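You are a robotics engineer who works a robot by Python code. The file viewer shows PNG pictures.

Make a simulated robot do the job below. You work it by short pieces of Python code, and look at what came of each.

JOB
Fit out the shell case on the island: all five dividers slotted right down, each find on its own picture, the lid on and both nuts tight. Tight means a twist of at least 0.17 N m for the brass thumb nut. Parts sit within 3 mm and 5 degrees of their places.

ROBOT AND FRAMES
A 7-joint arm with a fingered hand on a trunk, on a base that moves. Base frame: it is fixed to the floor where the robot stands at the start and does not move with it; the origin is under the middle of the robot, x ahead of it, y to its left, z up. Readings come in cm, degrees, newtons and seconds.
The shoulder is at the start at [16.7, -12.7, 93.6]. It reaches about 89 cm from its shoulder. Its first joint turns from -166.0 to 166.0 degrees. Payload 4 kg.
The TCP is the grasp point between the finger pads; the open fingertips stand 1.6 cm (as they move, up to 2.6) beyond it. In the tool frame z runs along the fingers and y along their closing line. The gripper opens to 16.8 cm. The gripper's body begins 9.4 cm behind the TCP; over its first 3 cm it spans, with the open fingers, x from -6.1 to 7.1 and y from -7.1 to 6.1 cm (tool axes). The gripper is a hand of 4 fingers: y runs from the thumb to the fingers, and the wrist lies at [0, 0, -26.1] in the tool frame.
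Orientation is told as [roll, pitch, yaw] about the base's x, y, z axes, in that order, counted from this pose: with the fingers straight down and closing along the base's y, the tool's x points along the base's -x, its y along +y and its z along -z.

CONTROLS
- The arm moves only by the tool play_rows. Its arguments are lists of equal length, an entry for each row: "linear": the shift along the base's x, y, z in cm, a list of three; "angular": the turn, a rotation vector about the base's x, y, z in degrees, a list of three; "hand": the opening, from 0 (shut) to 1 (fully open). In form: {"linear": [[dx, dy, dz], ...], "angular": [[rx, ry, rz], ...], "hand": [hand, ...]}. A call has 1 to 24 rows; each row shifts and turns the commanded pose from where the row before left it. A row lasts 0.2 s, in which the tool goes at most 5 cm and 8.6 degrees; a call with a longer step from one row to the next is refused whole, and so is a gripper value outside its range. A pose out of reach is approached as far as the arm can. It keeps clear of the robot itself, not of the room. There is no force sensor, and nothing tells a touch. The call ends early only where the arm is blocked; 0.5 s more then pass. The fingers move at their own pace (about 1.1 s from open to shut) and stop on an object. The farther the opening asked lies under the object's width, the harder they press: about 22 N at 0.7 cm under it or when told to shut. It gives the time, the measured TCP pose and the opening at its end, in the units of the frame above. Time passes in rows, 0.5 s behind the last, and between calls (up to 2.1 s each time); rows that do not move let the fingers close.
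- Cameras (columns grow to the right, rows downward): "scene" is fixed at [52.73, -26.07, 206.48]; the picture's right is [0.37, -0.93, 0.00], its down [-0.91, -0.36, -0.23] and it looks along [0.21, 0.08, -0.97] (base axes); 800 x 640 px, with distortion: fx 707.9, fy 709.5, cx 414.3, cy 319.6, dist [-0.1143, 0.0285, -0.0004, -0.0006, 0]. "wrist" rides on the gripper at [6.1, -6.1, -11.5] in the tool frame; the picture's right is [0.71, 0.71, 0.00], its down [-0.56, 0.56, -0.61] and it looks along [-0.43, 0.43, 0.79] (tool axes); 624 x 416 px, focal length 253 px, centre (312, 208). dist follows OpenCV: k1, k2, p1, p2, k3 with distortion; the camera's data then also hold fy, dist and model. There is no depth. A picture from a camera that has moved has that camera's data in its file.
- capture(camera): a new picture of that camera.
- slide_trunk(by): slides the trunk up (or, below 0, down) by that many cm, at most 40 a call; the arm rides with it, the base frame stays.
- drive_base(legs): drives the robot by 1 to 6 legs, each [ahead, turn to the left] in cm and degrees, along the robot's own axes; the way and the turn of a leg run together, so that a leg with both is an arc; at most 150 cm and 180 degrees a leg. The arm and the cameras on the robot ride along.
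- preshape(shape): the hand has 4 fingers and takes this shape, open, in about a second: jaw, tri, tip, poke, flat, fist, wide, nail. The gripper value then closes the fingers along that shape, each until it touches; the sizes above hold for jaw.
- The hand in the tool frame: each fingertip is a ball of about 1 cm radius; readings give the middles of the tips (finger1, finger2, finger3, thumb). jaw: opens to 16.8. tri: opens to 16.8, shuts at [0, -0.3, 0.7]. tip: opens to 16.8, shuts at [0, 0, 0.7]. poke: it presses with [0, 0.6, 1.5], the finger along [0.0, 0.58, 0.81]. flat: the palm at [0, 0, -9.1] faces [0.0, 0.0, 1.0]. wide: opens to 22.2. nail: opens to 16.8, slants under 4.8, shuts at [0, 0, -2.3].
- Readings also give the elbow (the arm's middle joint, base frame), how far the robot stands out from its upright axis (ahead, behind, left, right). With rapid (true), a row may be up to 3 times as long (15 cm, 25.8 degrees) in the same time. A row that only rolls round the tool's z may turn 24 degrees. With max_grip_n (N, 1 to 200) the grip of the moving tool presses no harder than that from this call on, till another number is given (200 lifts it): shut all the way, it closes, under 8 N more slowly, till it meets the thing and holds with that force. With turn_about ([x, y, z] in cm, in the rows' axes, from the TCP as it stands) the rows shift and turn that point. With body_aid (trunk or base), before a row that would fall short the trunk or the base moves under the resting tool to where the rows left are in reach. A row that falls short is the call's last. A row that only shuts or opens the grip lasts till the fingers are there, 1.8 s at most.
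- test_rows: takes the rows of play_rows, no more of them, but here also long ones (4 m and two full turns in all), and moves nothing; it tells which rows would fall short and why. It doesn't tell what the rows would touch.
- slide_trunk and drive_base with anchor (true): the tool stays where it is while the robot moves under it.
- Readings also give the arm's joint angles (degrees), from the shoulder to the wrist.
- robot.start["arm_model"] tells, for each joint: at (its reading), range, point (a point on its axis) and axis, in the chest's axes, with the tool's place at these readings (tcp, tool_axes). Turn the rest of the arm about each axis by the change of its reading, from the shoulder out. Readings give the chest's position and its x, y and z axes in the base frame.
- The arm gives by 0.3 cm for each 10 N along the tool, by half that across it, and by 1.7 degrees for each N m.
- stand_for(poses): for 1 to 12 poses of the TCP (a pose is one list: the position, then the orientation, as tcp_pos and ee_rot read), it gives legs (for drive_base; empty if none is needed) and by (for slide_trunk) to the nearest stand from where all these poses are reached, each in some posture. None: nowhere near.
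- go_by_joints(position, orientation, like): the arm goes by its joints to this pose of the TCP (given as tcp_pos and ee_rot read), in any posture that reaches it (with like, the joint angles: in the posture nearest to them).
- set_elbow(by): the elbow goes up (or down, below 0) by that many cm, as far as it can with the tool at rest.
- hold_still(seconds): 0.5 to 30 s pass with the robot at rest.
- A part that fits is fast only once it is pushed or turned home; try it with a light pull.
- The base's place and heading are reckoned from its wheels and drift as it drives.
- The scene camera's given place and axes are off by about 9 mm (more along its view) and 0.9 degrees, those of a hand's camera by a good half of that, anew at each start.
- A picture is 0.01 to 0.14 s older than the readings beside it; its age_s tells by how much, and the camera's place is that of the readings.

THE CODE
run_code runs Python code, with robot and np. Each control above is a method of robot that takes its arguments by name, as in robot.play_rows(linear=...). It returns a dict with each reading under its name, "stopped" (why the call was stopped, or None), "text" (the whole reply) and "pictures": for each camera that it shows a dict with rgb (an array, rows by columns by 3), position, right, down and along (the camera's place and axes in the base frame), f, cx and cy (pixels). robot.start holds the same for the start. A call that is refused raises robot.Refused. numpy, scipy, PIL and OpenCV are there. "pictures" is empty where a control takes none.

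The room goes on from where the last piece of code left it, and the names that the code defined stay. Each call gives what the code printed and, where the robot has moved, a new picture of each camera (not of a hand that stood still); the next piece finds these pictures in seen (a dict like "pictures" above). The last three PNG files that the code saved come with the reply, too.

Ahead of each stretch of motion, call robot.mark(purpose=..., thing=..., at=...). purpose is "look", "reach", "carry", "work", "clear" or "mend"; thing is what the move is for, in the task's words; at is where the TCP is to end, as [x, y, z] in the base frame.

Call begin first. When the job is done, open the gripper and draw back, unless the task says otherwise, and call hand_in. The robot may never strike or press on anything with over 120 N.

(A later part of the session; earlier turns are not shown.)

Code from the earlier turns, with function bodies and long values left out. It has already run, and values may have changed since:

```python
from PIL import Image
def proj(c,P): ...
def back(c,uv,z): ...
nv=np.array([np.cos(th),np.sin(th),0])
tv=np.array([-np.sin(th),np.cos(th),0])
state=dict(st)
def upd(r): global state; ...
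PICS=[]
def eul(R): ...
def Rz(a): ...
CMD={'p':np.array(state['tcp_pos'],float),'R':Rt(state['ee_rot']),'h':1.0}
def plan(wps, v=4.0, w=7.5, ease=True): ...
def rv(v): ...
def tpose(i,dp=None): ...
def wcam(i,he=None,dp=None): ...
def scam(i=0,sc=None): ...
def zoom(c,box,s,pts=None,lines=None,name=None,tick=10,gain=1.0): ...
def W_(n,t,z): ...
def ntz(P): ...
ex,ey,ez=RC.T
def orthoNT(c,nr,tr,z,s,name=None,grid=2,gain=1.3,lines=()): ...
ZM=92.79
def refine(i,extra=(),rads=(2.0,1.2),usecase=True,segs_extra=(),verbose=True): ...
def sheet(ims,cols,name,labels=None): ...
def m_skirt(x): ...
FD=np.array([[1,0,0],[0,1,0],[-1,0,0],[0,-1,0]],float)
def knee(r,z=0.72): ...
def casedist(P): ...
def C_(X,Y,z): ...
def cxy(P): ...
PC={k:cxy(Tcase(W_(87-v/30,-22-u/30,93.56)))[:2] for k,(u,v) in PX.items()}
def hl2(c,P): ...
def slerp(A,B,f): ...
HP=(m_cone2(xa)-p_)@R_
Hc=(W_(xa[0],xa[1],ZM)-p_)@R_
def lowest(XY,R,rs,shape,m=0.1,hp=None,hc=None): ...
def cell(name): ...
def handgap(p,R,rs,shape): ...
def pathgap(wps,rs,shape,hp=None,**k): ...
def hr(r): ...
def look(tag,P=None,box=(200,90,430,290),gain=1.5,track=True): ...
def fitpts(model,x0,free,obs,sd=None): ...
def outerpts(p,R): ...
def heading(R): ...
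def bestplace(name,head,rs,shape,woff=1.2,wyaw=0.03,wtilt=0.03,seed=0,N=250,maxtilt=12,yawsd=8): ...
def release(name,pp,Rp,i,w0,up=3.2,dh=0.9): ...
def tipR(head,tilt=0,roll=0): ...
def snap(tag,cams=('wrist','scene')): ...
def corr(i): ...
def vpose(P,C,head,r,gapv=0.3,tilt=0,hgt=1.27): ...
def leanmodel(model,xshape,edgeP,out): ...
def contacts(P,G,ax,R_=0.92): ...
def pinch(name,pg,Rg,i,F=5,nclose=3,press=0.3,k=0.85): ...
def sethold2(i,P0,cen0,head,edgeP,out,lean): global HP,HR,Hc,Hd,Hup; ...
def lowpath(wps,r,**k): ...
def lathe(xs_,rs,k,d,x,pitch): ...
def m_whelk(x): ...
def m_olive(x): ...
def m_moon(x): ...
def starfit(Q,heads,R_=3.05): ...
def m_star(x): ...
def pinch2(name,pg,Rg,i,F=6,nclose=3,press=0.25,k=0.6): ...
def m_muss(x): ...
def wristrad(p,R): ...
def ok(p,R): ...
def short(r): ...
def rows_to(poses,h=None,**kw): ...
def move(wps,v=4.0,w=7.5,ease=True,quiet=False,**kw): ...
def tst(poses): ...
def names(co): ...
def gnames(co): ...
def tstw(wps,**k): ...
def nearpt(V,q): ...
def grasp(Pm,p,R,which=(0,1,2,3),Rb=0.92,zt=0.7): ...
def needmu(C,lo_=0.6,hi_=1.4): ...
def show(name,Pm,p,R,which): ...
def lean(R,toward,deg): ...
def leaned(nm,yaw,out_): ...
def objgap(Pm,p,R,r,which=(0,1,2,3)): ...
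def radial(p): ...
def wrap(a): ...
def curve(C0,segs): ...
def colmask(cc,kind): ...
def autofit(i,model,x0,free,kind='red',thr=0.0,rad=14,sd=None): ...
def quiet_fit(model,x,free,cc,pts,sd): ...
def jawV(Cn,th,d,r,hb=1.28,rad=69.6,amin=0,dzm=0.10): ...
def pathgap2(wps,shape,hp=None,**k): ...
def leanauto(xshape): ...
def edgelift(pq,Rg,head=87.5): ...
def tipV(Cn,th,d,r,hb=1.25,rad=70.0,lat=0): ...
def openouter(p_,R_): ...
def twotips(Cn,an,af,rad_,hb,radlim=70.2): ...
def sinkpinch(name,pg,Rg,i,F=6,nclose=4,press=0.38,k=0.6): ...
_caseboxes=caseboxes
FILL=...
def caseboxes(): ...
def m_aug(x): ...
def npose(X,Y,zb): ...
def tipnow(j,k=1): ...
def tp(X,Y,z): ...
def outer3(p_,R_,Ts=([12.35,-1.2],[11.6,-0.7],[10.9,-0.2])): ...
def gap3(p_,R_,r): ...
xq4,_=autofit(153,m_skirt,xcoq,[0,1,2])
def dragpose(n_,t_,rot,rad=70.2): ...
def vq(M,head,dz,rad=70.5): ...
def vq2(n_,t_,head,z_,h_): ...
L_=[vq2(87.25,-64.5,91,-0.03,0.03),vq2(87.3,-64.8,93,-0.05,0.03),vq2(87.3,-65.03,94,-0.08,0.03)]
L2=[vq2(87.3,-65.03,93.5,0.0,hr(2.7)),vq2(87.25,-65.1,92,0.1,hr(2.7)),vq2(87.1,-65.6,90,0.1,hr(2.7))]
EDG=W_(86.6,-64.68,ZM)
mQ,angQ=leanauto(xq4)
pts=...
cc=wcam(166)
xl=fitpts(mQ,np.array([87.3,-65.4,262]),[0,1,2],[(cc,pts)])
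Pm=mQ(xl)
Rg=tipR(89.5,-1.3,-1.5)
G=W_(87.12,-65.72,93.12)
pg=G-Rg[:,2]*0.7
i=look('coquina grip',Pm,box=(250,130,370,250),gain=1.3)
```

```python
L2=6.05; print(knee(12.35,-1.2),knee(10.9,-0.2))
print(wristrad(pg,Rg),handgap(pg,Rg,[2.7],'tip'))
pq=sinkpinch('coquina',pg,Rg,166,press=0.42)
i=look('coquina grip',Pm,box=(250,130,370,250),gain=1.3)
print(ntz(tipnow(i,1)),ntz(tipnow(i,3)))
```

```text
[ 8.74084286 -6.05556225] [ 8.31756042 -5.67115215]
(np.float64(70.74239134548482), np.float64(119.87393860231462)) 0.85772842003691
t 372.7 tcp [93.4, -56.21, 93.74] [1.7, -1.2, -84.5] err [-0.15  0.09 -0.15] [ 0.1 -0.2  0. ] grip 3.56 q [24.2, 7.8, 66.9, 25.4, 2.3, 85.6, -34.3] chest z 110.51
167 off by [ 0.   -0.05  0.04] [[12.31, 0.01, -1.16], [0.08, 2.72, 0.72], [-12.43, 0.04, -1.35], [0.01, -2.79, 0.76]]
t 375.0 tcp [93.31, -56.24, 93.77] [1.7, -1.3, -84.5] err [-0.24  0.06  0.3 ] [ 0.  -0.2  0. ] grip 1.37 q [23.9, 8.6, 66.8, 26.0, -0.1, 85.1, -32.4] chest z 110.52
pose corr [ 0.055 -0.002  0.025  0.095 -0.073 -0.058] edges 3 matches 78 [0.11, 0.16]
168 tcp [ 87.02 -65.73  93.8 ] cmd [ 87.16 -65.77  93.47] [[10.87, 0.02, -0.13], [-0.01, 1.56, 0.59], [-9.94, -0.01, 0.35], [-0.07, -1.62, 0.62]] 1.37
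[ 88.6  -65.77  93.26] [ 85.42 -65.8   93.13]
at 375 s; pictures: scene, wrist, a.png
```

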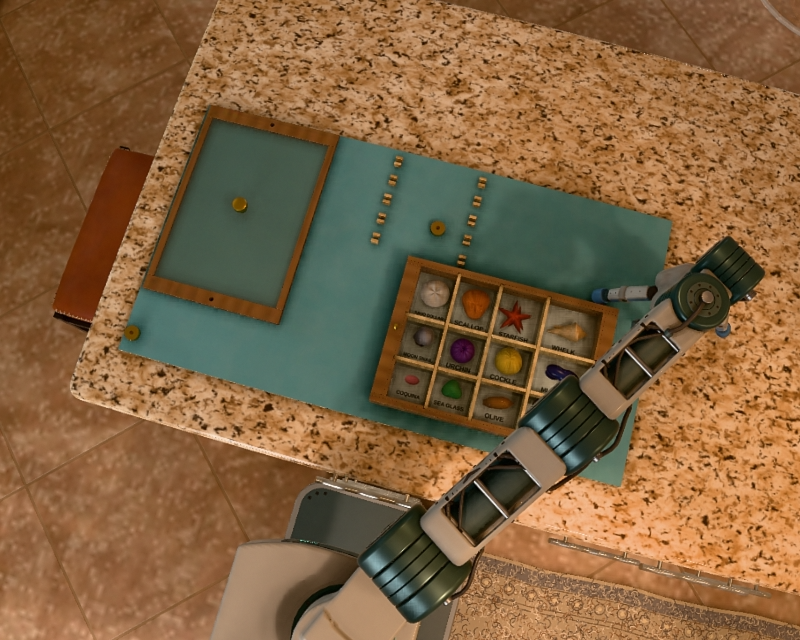

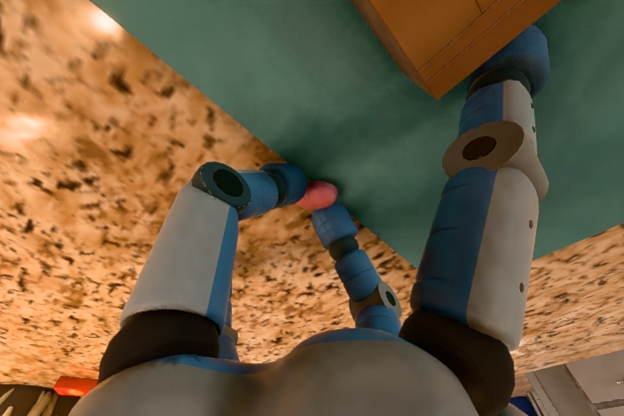

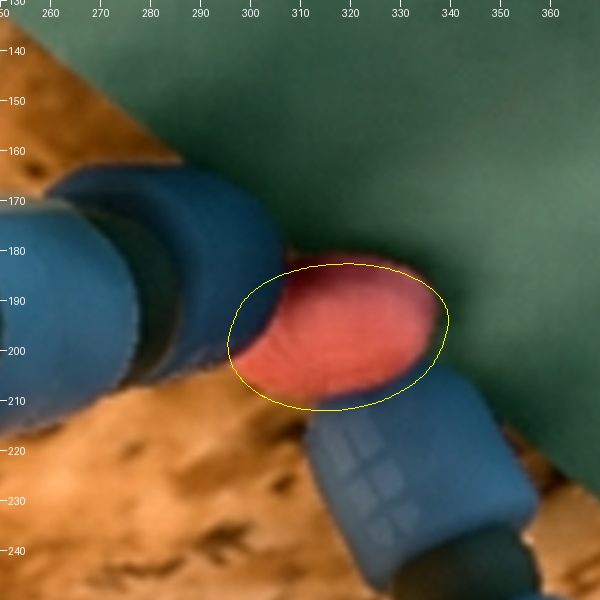

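```python
rows_to([(pq-[0,0,0.55],tipR(89.5,-1.3,-1.2),0.0),(pq-[0,0,0.6],tipR(89.5,-1.3,-1.1),0.0)])
snap('coq pressed'); j=len(PICS)-1; refine(j,verbose=False); print(ntz(tipnow(j,1)),ntz(tipnow(j,3)),PICS[j]['state']['grip_width'])
x_=xq4.copy(); x_[:3]=[87.05,-65.3,269]
sethold2(j,m_skirt(x_),W_(x_[0],x_[1],0),89,EDG,-tv,24.8)
robot.mark(purpose='carry',thing='coquina',at=C_(*PC['coquina'],97.5).round(1).tolist())
Rg=CMD['R'].copy(); Rl=lean(tipR(89),150,3.2); pq2=pq-nv*0.1
rows_to([(pq2+nv*0.05-[0,0,0.35],Rg,0.0),(pq2+[0,0,0.0],slerp(Rg,Rl,0.25),0.0),(pq2+[0,0,0.4],slerp(Rg,Rl,0.55),0.0),(pq2+[0,0,1.0],Rl,0.0)])
i=look('coquina lifted','held',box=(250,130,370,250),gain=1.3)
```

```text
t 375.7 tcp [93.3, -56.26, 93.74] [1.6, -1.1, -84.7] err [-0.25  0.04  0.45] [ 0.2 -0.5 -0.2] grip 1.39 q [25.0, 6.9, 68.2, 23.3, 1.9, 86.7, -33.7] chest z 110.51
[ 88.6  -65.79  93.22] [ 85.42 -65.81  93.11] 1.39
t 376.9 tcp [93.38, -56.39, 94.9] [2.7, -1.3, -84.7] err [-0.07 -0.08  0.01] [0.2 0.1 0.3] grip 1.34 q [22.0, 11.9, 63.4, 30.2, -3.9, 83.3, -30.0] chest z 110.5
pose corr [-0.069  0.006 -0.051 -0.003 -0.026 -0.062] edges 3 matches 86 [0.31, 0.13]
170 tcp [ 86.89 -65.8   94.78] cmd [ 87.06 -65.77  94.89] [[10.27, 0.0, 0.32], [-0.01, 1.56, 0.59], [-9.87, -0.04, 0.46], [0.01, -1.52, 0.66]] 1.34
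at 377 s; pictures: scene, wrist, a.png
```

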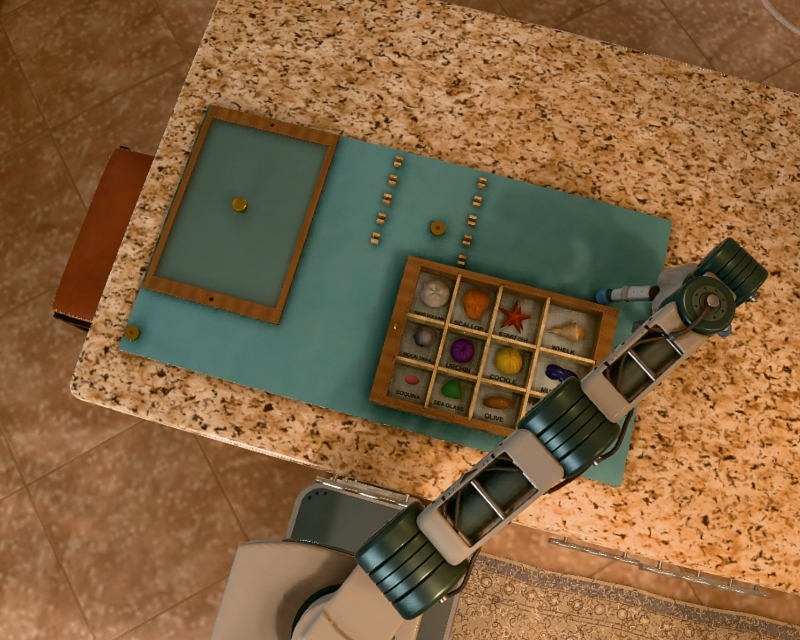

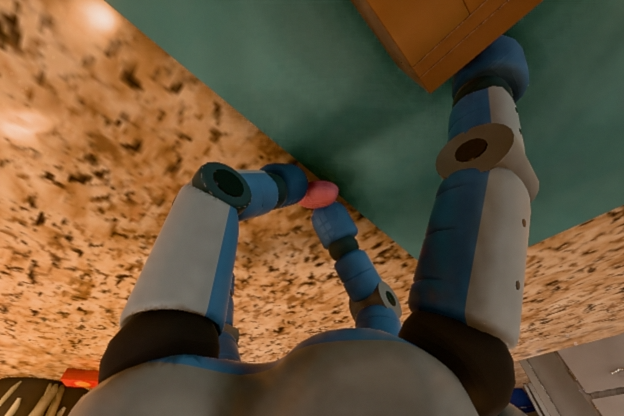

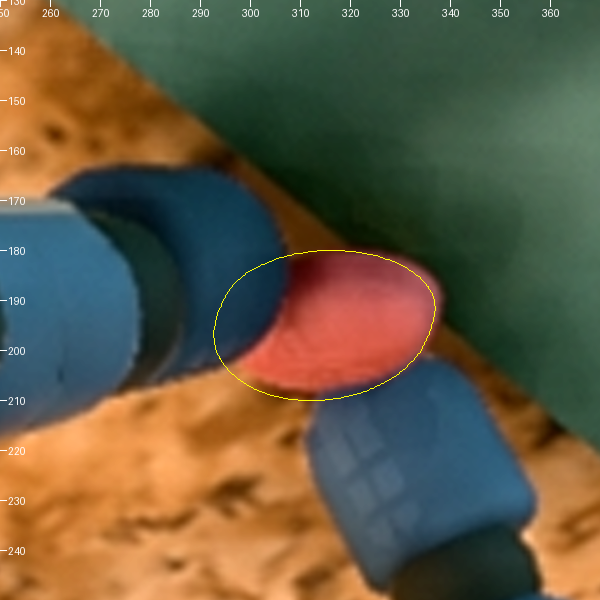

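```python
pa=CMD['p'].copy()
rows_to([(pa+[0,0,0.5]+tv*0.3,lean(tipR(88),150,3.3),0.0),(pa+[0,0,1.2]+tv*1.2+nv*0.15,lean(tipR(87),150,3.4),0.0),(pa+[0,0,1.8]+tv*2.4+nv*0.3,lean(tipR(86),150,3.6),0.0)],max_grip_n=4)
snap('coq hold a',cams=('wrist','scene')); a_=len(PICS)-1
upd(robot.hold_still(seconds=2.0)); snap('coq hold b'); b_=len(PICS)-1
print([PICS[k]['state']['grip_width'] for k in (170,a_,b_)],[PICS[k]['state']['time_s'] for k in (170,a_,b_)])
ims=[zoom(wcam(k),(285,165,350,220),7,gain=1.3) for k in (169,170,a_,b_)]
sheet(ims,2,'a.png')
```

```text
t 377.9 tcp [93.29, -53.97, 96.62] [3.4, -1.2, -87.8] err [-0.21 -0.08 -0.07] [ 0.4 -0.1  0.2] grip 1.26 q [17.6, 15.4, 57.6, 37.5, -4.1, 81.4, -25.9] chest z 110.51
[1.34, 1.26, 1.19] [376.9, 377.9, 379.9]
at 380 s; pictures: scene, wrist, a.png
```

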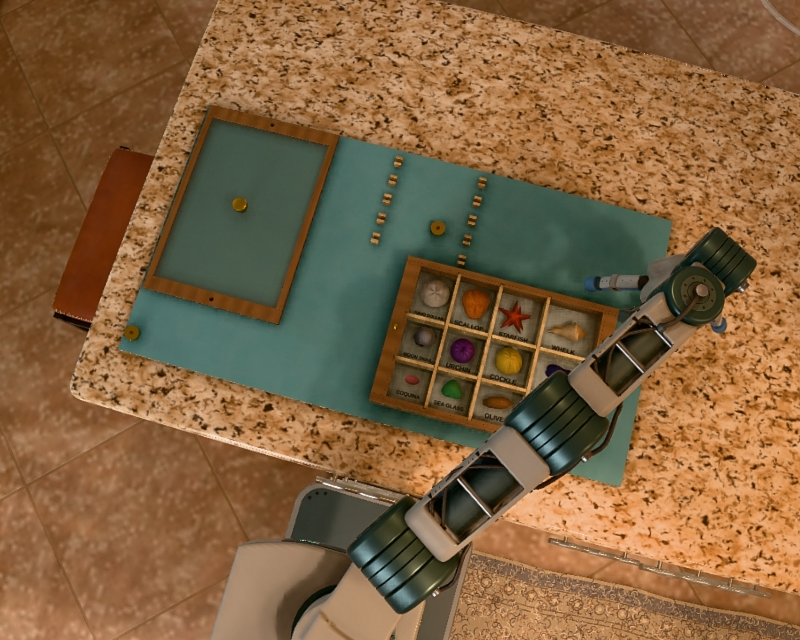

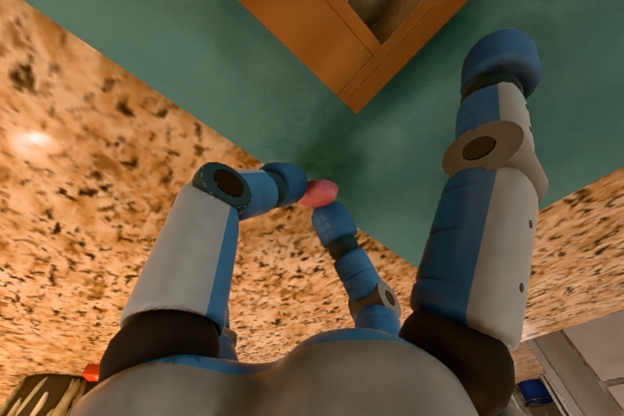

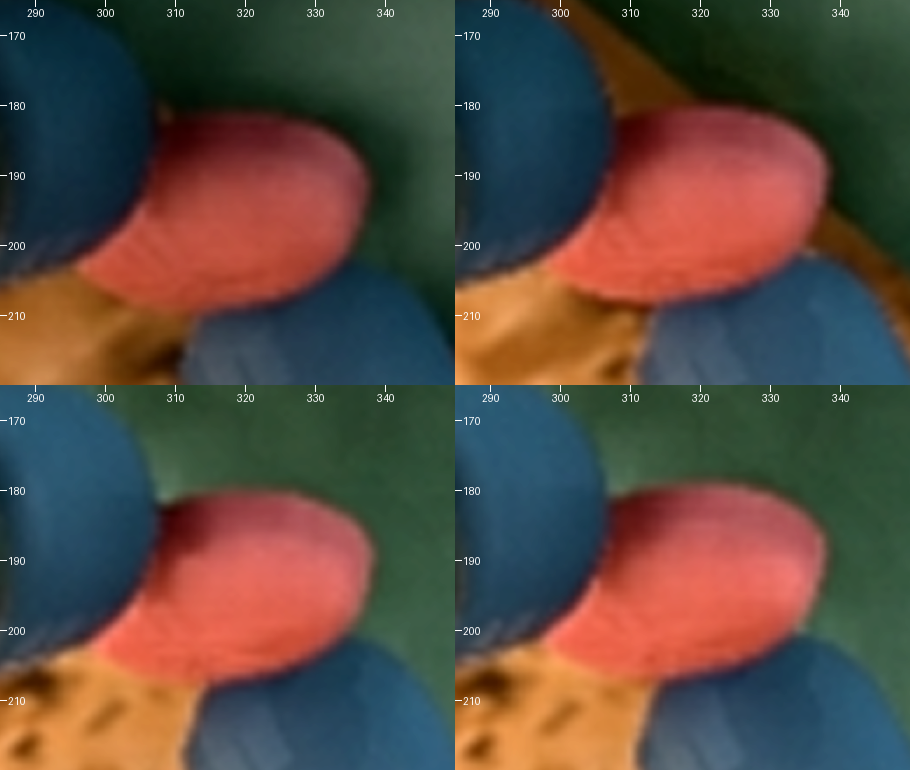

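```python
def caseboxes():
    return np.vstack([_caseboxes()]+[[*cell(k),93.56+h_] for k,h_ in FILL.items()]+[[-14.6,31,-24.3,59,ZM]])
HP=HP+np.array([0.12,0,0.12]); Hc=Hc+np.array([0.12,0,0.12])
pp,Rp=bestplace('coquina',90,[1.5,2.0],'tip',N=300,wyaw=0.01,maxtilt=12)
O_=outerpts(pp,Rp); print(ntz(O_[O_[:,2].argmin()]))
pa=CMD['p'].copy(); Ra=CMD['R'].copy()
wps=[(W_(88.8,-59.5,99.3),lean(tipR(80),155,5),None,3.5),(W_(89,-50,100.5),lean(tipR(80),150,5),None),(W_(88.5,-24,101.5),slerp(tipR(85),Rp,0.5),None),(W_(84,-19.8,101.8),slerp(tipR(85),Rp,0.7),None),(W_(69,-19.8,101.8),Rp,None),(W_(66,-23,101.2),Rp,None,4.0),(pp+[0,0,2.0],Rp,None,3.5)]
print(pathgap(wps,[1.5],'tip',HP,v=5.0),tstw(wps,v=5.0))
lin,ang,hand,*_=plan(wps,5.0); print(np.linalg.norm(lin,axis=1).round(1)); print(lowpath(wps,1.5,v=5.0))
```

```text
coquina x [ 2.05  6.88 -9.25 -0.05  0.04] heading 93 eul [ 12. -19. -85.] tcp [-7.27 11.68 97.85] drop 2.83 room [2.67 1.19 1.22 1.5 ] cost 3.19
[ 65.95 -19.73  94.14]
[2.7, 2.1, 2.3, 2.8, 2.9, 3.0, 3.1, 3.2, 3.4, 3.1, 3.8, 3.8, 3.0, 3.2, 2.2, 2.1, 1.9] (17, 'every row is in reach')
[1.7 3.5 4.9 4.9 4.9 4.9 4.9 4.9 4.9 4.6 4.5 4.9 4.9 4.2 3.6 3.4 1.7]
[[88.9, -52.4, 2.8], [90.6, -49.7, 4.6], [90.6, -44.9, 5.1], [90.7, -40.0, 5.7], [90.4, -35.2, 5.6], [90.1, -30.3, 5.6], [89.7, -25.5, 5.5], [89.4, -20.7, 5.4], [89.1, -15.8, 5.4], [86.4, -12.2, 5.2], [82.2, -10.5, 4.9], [77.3, -10.6, 4.6], [72.4, -10.8, 4.3], [68.4, -11.9, 3.9], [66.3, -14.8, 3.4], [66.1, -18.1, 2.6], [66.0, -19.7, 2.2]]
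at 380 s; pictures: scene, wrist
```

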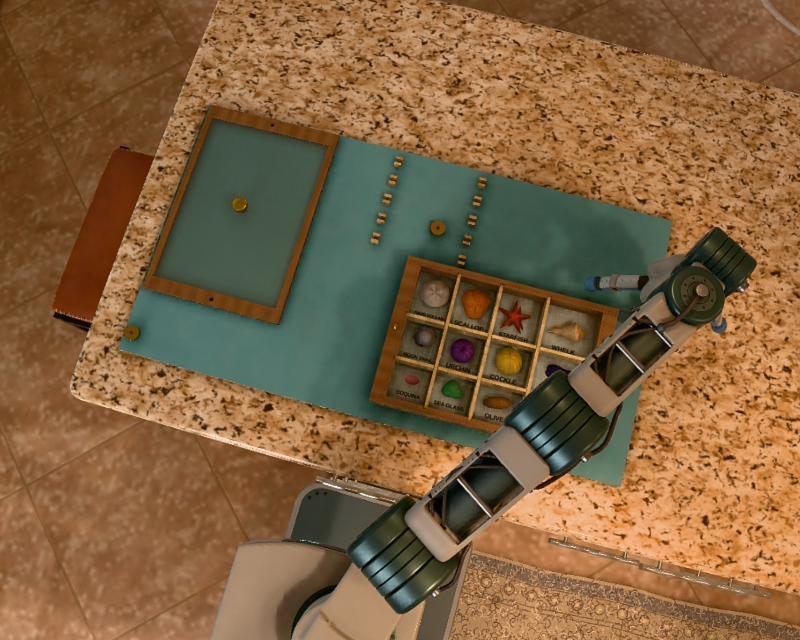

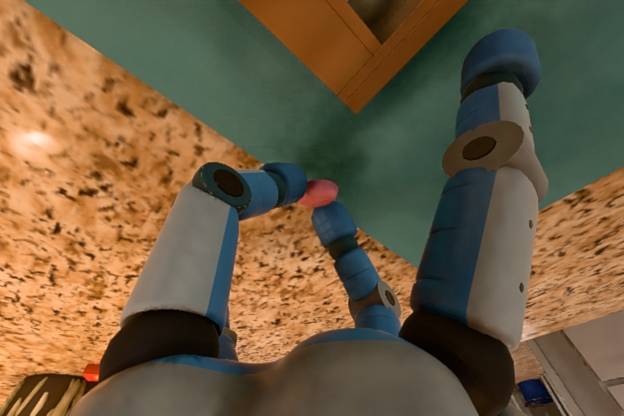

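```python
Rp=rv(ex*6.5-ey*3)@Rz(90-heading(HR))@HR; pp=lowest(PC['coquina']+[-0.1,0],Rp,[1.5,2.0],'tip',m=0.08); print(cxy(pp),(pp+Rp@Hc)[2]-93.56,eul(Rp))
wps=[(W_(88.8,-59.5,99.3),lean(tipR(80),155,5),None,3.5),(W_(89,-50,100.5),lean(tipR(80),150,5),None),(W_(88.5,-24,101.5),slerp(tipR(85),Rp,0.5),None),(W_(84,-19.8,101.8),slerp(tipR(85),Rp,0.7),None),(W_(69,-19.8,101.8),Rp,None),(W_(66,-23,101.2),Rp,None,4.0),(pp+[0,0,1.6],Rp,None,3.3)]
g=pathgap(wps,[1.5],'tip',HP,v=4.95); print(g); assert min(g)>1.0
robot.mark(purpose='carry',thing='coquina',at=pp.round(1).tolist())
move(wps,v=4.95,max_grip_n=2.5)
snap('coq over'); i=len(PICS)-1; refine(i); print(state['grip_width'],corr(i))
cc=wcam(i); zoom(cc,(250,110,380,250),6,name='b.png',gain=1.4)
if state['grip_width']>0.85:
    release('coquina',pp,Rp,i,1.3,dh=0.85)
    i=look('coquina down',None,box=(230,70,410,250),gain=1.5)
```

```text
[-7.16 11.65 98.11] 3.0632967400087665 [  5.01687639 -19.3354336  -84.7457455 ]
[2.7, 2.1, 2.4, 2.8, 2.9, 3.0, 3.2, 3.3, 3.4, 3.2, 3.8, 3.8, 3.0, 3.2, 2.3, 2.1, 1.7]
t 383.7 tcp [68.15, -21.76, 99.52] [4.9, -19.2, -84.5] err [-0.22 -0.05 -0.19] [0.1 0.1 0.2] grip 1.26 q [-34.8, 27.0, -10.1, 134.9, 30.5, 48.5, -17.3] chest z 110.52
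pose corr [-0.107  0.069  0.056 -0.01  -0.039 -0.057] edges 213 matches 34 [0.51, 0.18]
1.26 [ 0.26668993 -0.03002354  0.0959164 ]
t 384.7 tcp [68.34, -21.71, 98.29] [4.9, -19.3, -84.6] err [-0.24  0.02  0.1 ] [0.  0.1 0.1] grip 1.26 q [-34.5, 27.0, -7.9, 136.2, 28.7, 45.4, -15.1] chest z 110.52
t 386.2 tcp [68.45, -21.66, 101.51] [5.0, -19.2, -84.6] err [-0.13  0.07  0.12] [0.1 0.  0.1] grip 2.15 q [-34.7, 26.1, -10.9, 131.9, 33.2, 52.0, -19.9] chest z 110.51
pose corr [-0.072  0.078 -0.034 -0.084  0.006  0.03 ] edges 237 matches 55 [0.47, 0.21]
174 tcp [ 65.82 -28.65 101.43] cmd [ 65.94 -28.78 101.39] [[12.34, -0.02, -1.21], [-0.01, 1.99, 0.72], [-12.46, -0.02, -1.2], [-0.02, -2.06, 0.62]] 2.15
at 386 s; pictures: scene, wrist, b.png, a.png
```

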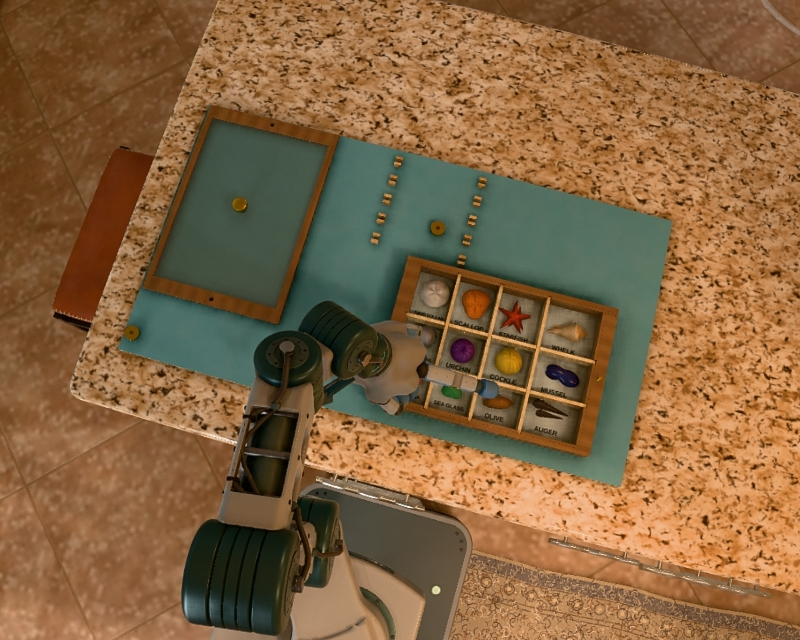

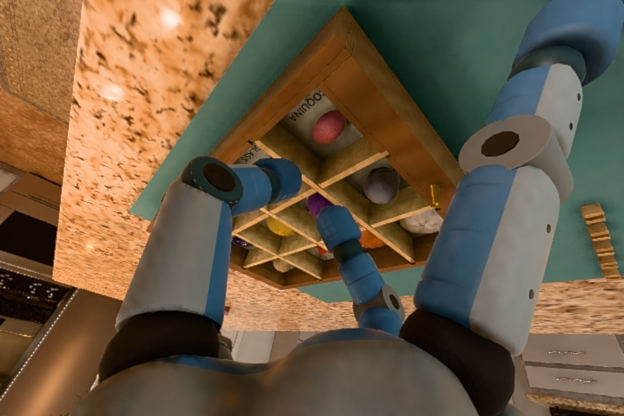

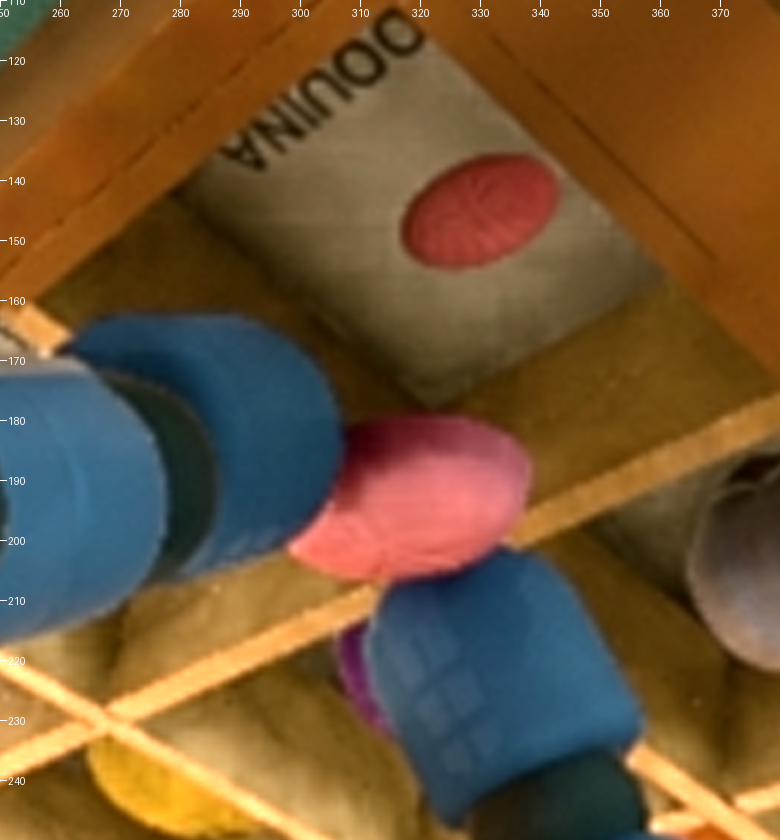

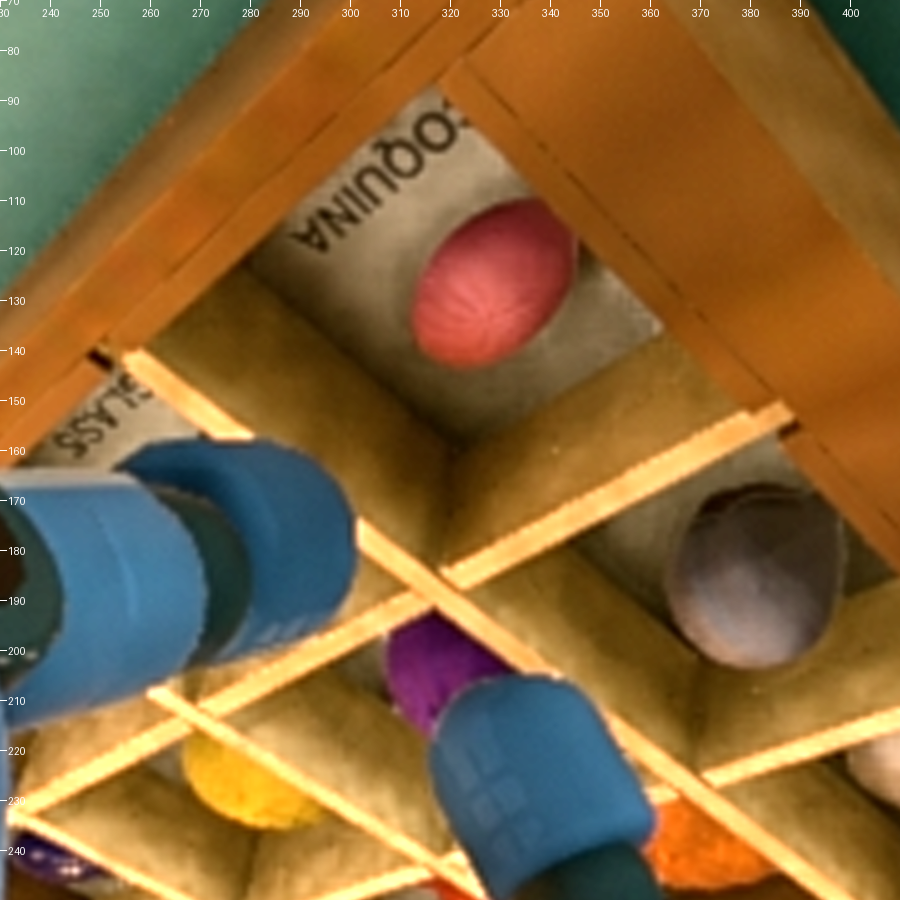

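```python
FILL['coquina']=1.0
cs=scam(len(PICS)-1)
zoom(cs,(130,95,350,335),4.2,name='a.png',gain=1.25,tick=20)
# wrist pictures that show the knob closely
K0=W_(86.4,6.5,95.5); cand=[]
for k in range(len(PICS)):
    if 'wrist' not in PICS[k]: continue
    cc=wcam(k); d=K0-cc['position']; 
    if d@cc['along']>3:
        uv=proj(cc,K0)[0]
        if 15<uv[0]<610 and 15<uv[1]<400: cand.append((k,round(float(d@cc['along']),1),uv.round().tolist()))
print(cand)
```

```text
[(0, 63.3, [287.0, 335.0]), (1, 70.3, [289.0, 303.0]), (2, 74.8, [373.0, 316.0]), (3, 71.3, [385.0, 305.0]), (4, 47.9, [498.0, 272.0]), (71, 46.0, [50.0, 312.0]), (72, 47.4, [60.0, 305.0]), (98, 17.6, [584.0, 233.0]), (99, 33.1, [284.0, 398.0]), (100, 40.3, [271.0, 357.0]), (101, 39.0, [268.0, 370.0]), (102, 40.7, [272.0, 352.0]), (159, 42.7, [574.0, 399.0])]
at 386 s; pictures: a.png
```

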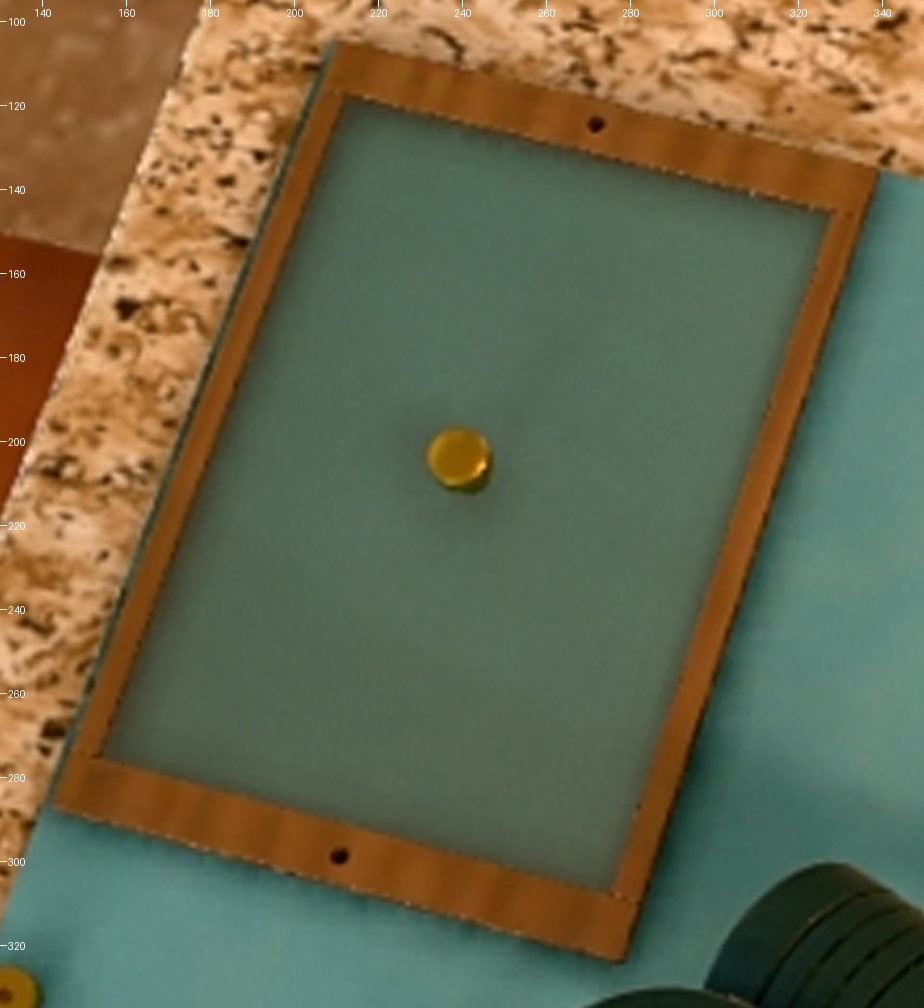

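```python
ims=[]
for k in (98,99,100,159,123):
    cc=wcam(k); m_=proj(cc,K0)[0]; ims.append(zoom(cc,(m_[0]-40,m_[1]-40,m_[0]+40,m_[1]+40),5,gain=1.6))
sheet(ims,3,'a.png',labels=[98,99,100,159,123])
Image.fromarray(PICS[98]['wrist']['rgb']).resize((1248,832)).save('b.png')
for z_ in (93.4,93.6,93.8):
    print(z_,[ntz(back(cs,uv,z_)) for uv in [(271.9,124.4),(210.7,298.5),(209.3,104.8),(339,135),(278.5,323.3),(142.8,287)]])
```

```text
93.4 [array([102.87,   6.65,  93.4 ]), array([70.28,  6.79, 93.4 ]), array([103.79,  18.73,  93.4 ]), array([103.87,  -5.33,  93.4 ]), array([69.22, -5.3 , 93.4 ]), array([69.19, 18.52, 93.4 ])]
93.6 [array([102.77,   6.58,  93.6 ]), array([70.24,  6.72, 93.6 ]), array([103.69,  18.64,  93.6 ]), array([103.78,  -5.38,  93.6 ]), array([69.18, -5.35, 93.6 ]), array([69.15, 18.43, 93.6 ])]
93.8 [array([102.68,   6.51,  93.8 ]), array([70.21,  6.65, 93.8 ]), array([103.6 ,  18.55,  93.8 ]), array([103.68,  -5.43,  93.8 ]), array([69.15, -5.4 , 93.8 ]), array([69.12, 18.34, 93.8 ])]
at 386 s; pictures: a.png, b.png
```

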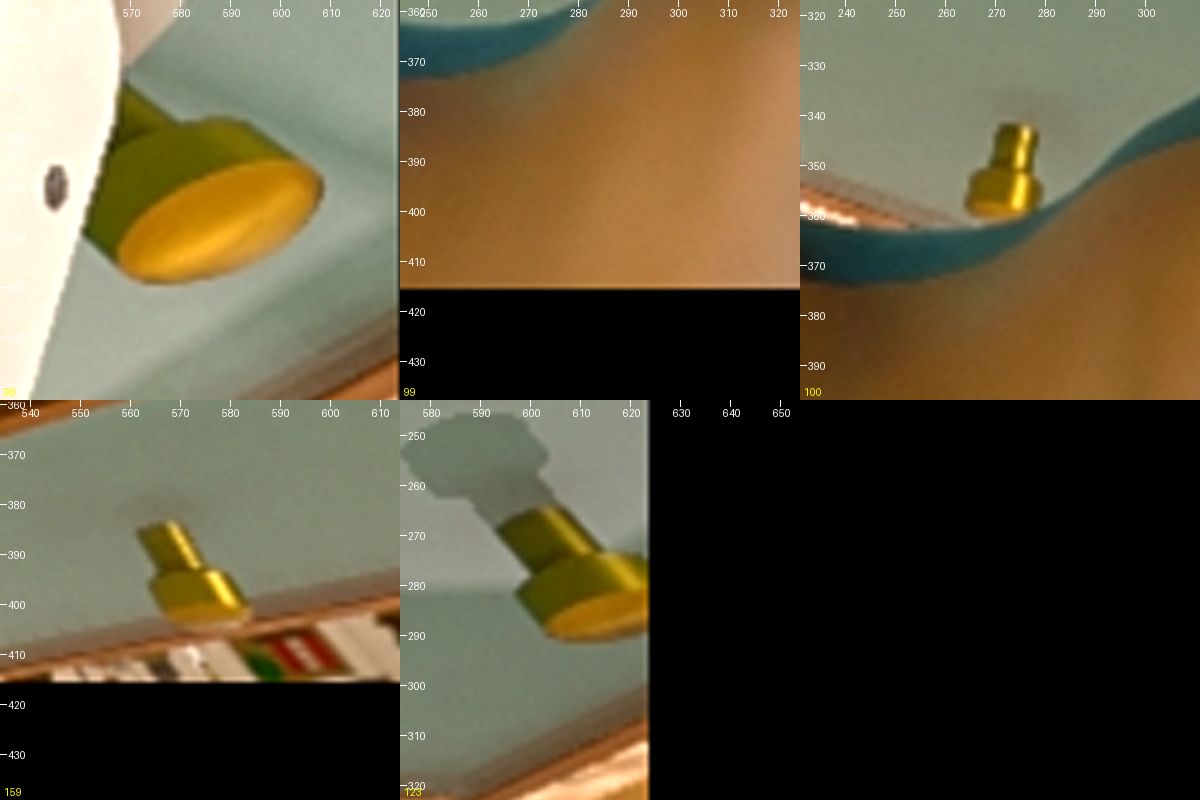

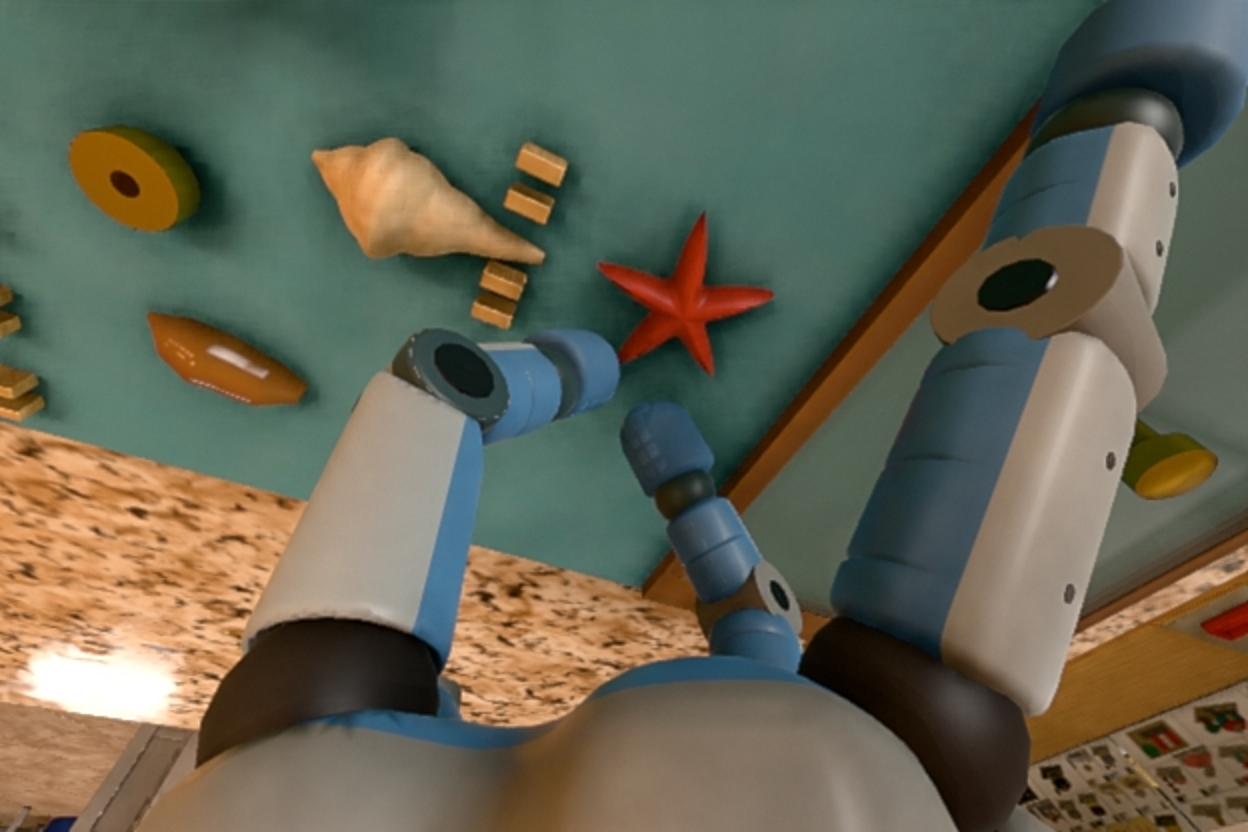

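```python
print(len(PICS))
Image.fromarray(PICS[-1]['scene']['rgb']).resize((1200,960),Image.BICUBIC).save('a.png')
orthoNT(scam(len(PICS)-1),(58,108),(-62,24),93.6,14,'b.png',grid=4,gain=1.2)
Image.fromarray(PICS[-1]['wrist']['rgb']).resize((1248,832),Image.BICUBIC).save('c.png')
```

```text
175
at 386 s; pictures: a.png, b.png, c.png
```

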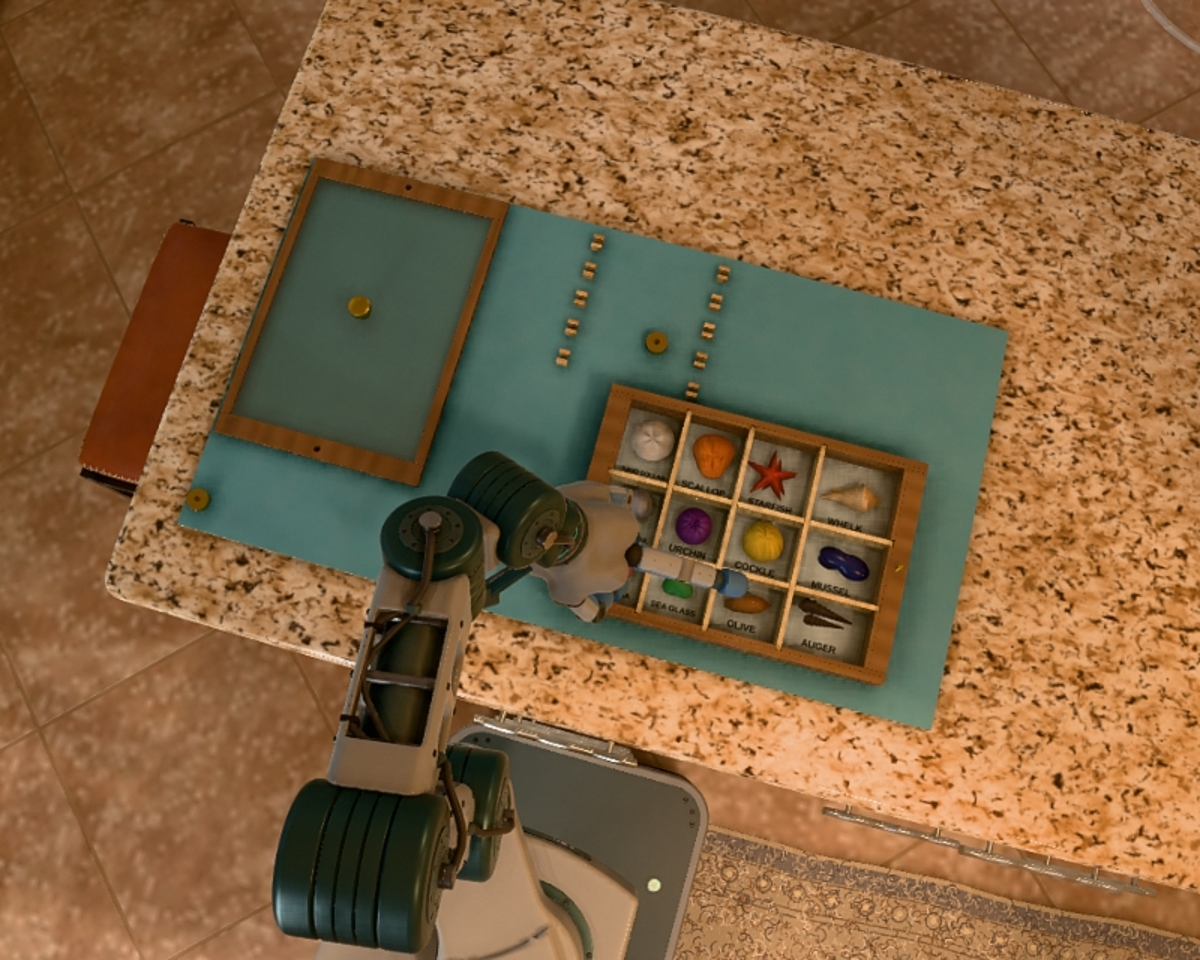

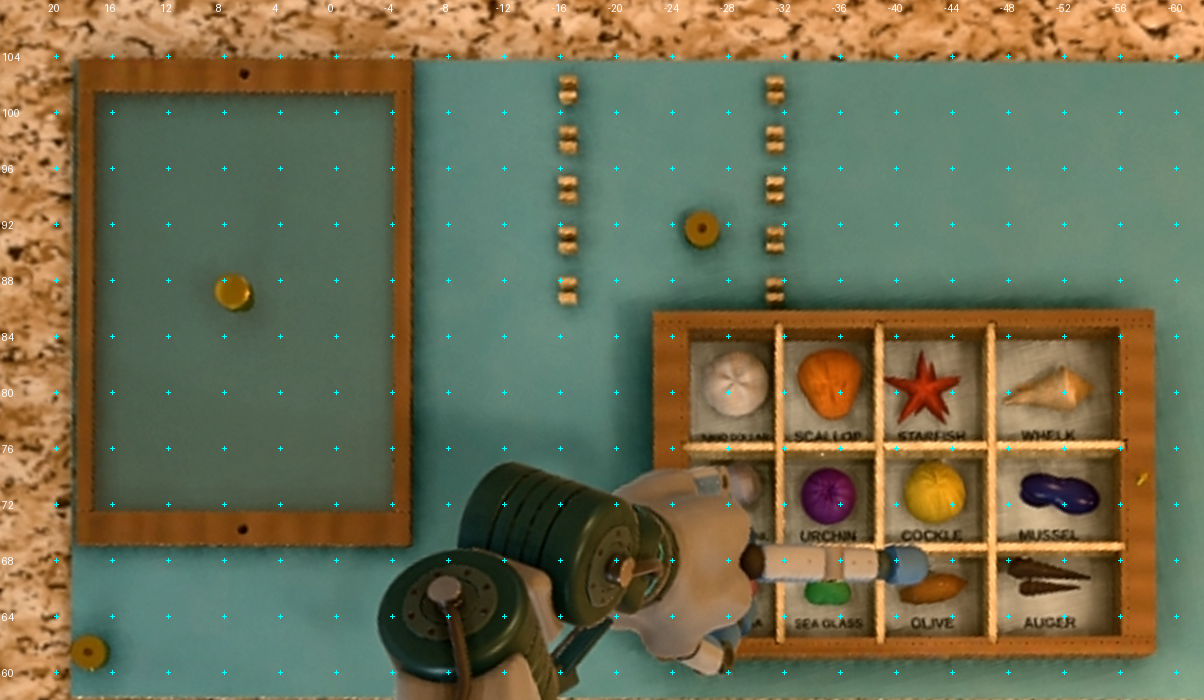

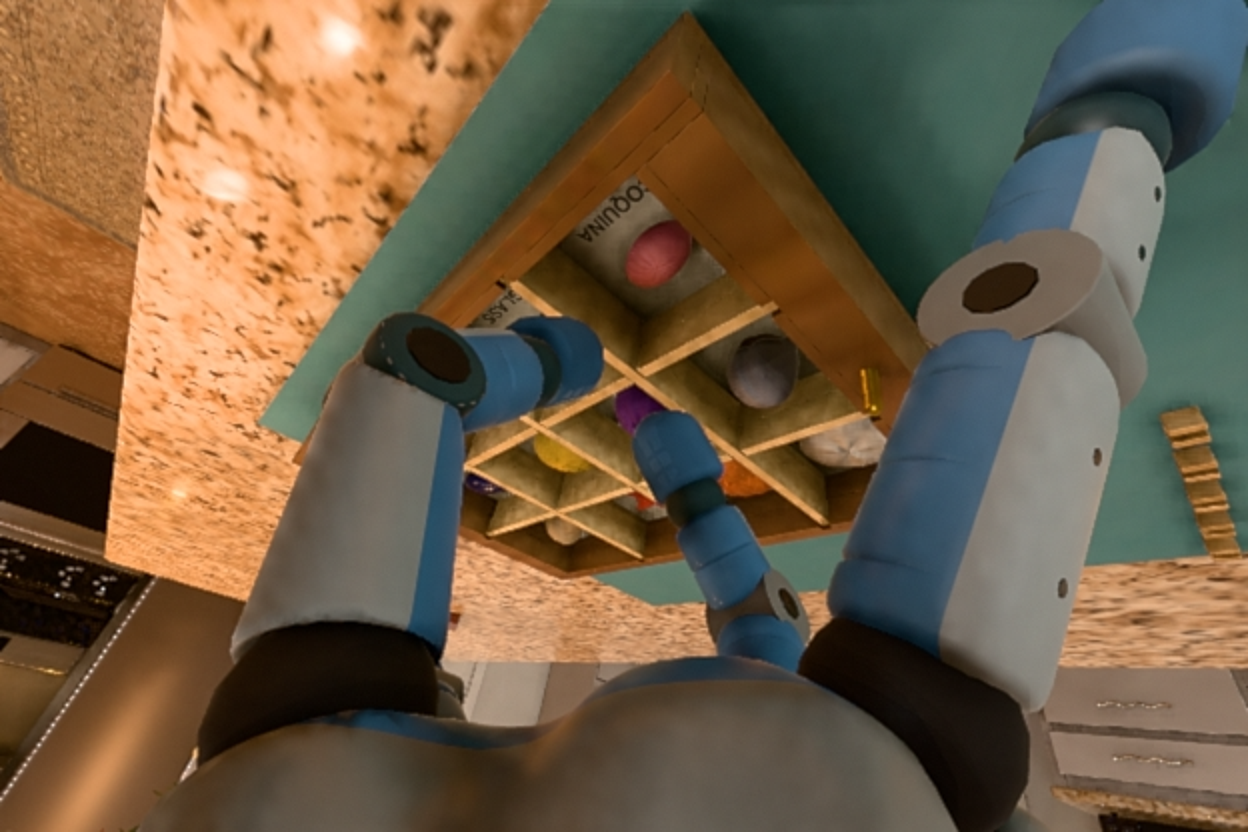

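```python
for i,d in enumerate(PICS):
    if i>=125: print(i,d.get('tag'),end='; ')
orthoNT(scam(len(PICS)-1),(60,86),(-59,-22),93.8,34,'a.png',grid=2,gain=1.4)
print(FD.keys() if isinstance(FD,dict) else type(FD)); print(FILL)
```

```text
125 coq low; 126 coquina mid; 127 coquina mid2; 128 coquina staged; 129 sand pre; 130 sand mid; 131 sand leaning; 132 sand pre2; 133 at sand; 134 sand grip; 135 sand lifted; 136 at sand; 137 sand grip2; 138 sand lifted2; 139 sand over; 140 sand down; 141 olive pre; 142 at olive; 143 olive closed; 144 olive pressed; 145 olive lifted; 146 olive over; 147 olive down; 148 cockle pre; 149 cockle mid; 150 cockle leaning; 151 at cockle; 152 cockle grip; 153 cockle lifted; 154 cockle over; 155 cockle down; 156 auger pre; 157 auger low; 158 auger stroked; 159 auger check; 160 coquina pre2; 161 at coq; 162 coquina pinch; 163 coquina drag; 164 coquina drag2; 165 coquina pushed; 166 coquina leaning; 167 at coquina; 168 coquina grip; 169 coq pressed; 170 coquina lifted; 171 coq hold a; 172 coq hold b; 173 coq over; 174 coquina down; <class 'numpy.ndarray'>
{'scallop': 1.6, 'glass': 1.4, 'urchin': 2.1, 'starfish': 1.2, 'whelk': 2.7, 'moon': 2.3, 'mussel': 1.2, 'olive': 1.6, 'sand': 1.2, 'cockle': 1.7, 'auger': 1.7, 'coquina': 1.0}
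at 386 s; pictures: a.png
```

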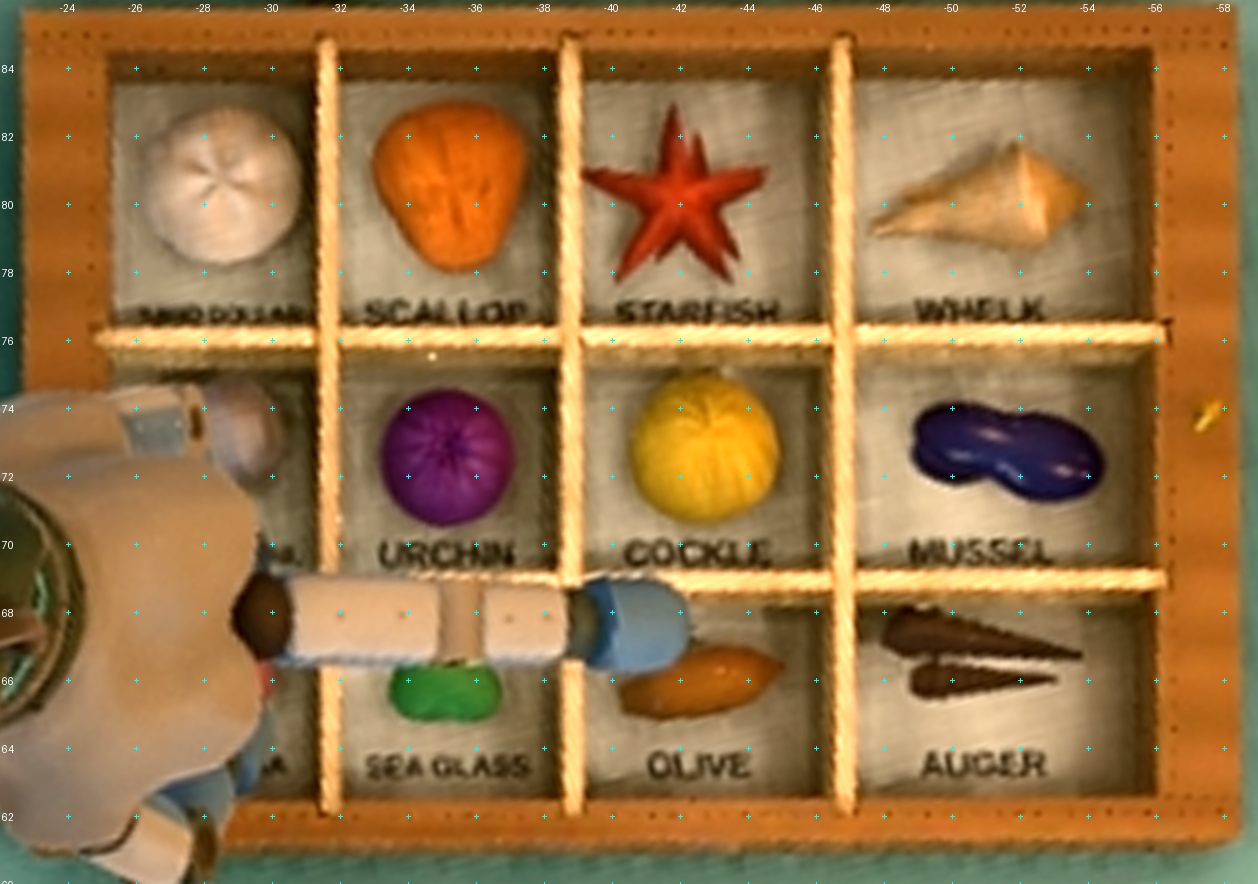

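```python
ims=[]
for i in (155,156,157,158,159):
    print(i,ntz(tpose(i)[0]),PICS[i]['state']['ee_rot'],PICS[i]['state']['shape'],PICS[i]['state']['fingertips'])
for i in (156,157,158,159):
    ims.append(zoom(wcam(i),(170,60,450,290),2.6,gain=1.6,tick=20))
sheet(ims,2,'a.png',labels=[156,157,158,159])
print([ (i,d.get('tag')) for i,d in enumerate(PICS) if 'aug' in str(d.get('tag'))])
print(PC['auger'],cell('auger'))
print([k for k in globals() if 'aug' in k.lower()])
```

```text
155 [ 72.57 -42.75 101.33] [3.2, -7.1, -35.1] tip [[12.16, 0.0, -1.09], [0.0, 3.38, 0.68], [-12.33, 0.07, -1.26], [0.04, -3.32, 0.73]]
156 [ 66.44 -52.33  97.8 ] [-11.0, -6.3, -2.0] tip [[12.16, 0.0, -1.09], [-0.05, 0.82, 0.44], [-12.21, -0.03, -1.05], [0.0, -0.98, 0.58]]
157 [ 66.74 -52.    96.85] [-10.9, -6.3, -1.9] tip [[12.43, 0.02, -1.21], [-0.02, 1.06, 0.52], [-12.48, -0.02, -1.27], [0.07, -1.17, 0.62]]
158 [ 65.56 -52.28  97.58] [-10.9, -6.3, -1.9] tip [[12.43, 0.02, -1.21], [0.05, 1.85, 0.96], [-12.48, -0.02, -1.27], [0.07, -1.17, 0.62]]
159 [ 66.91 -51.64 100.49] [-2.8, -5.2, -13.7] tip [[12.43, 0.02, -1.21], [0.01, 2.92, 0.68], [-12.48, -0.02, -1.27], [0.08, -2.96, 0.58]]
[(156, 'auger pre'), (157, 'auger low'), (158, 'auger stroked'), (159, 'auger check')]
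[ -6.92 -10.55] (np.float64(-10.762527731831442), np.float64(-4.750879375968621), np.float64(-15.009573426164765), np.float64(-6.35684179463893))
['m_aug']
at 386 s; pictures: a.png
```

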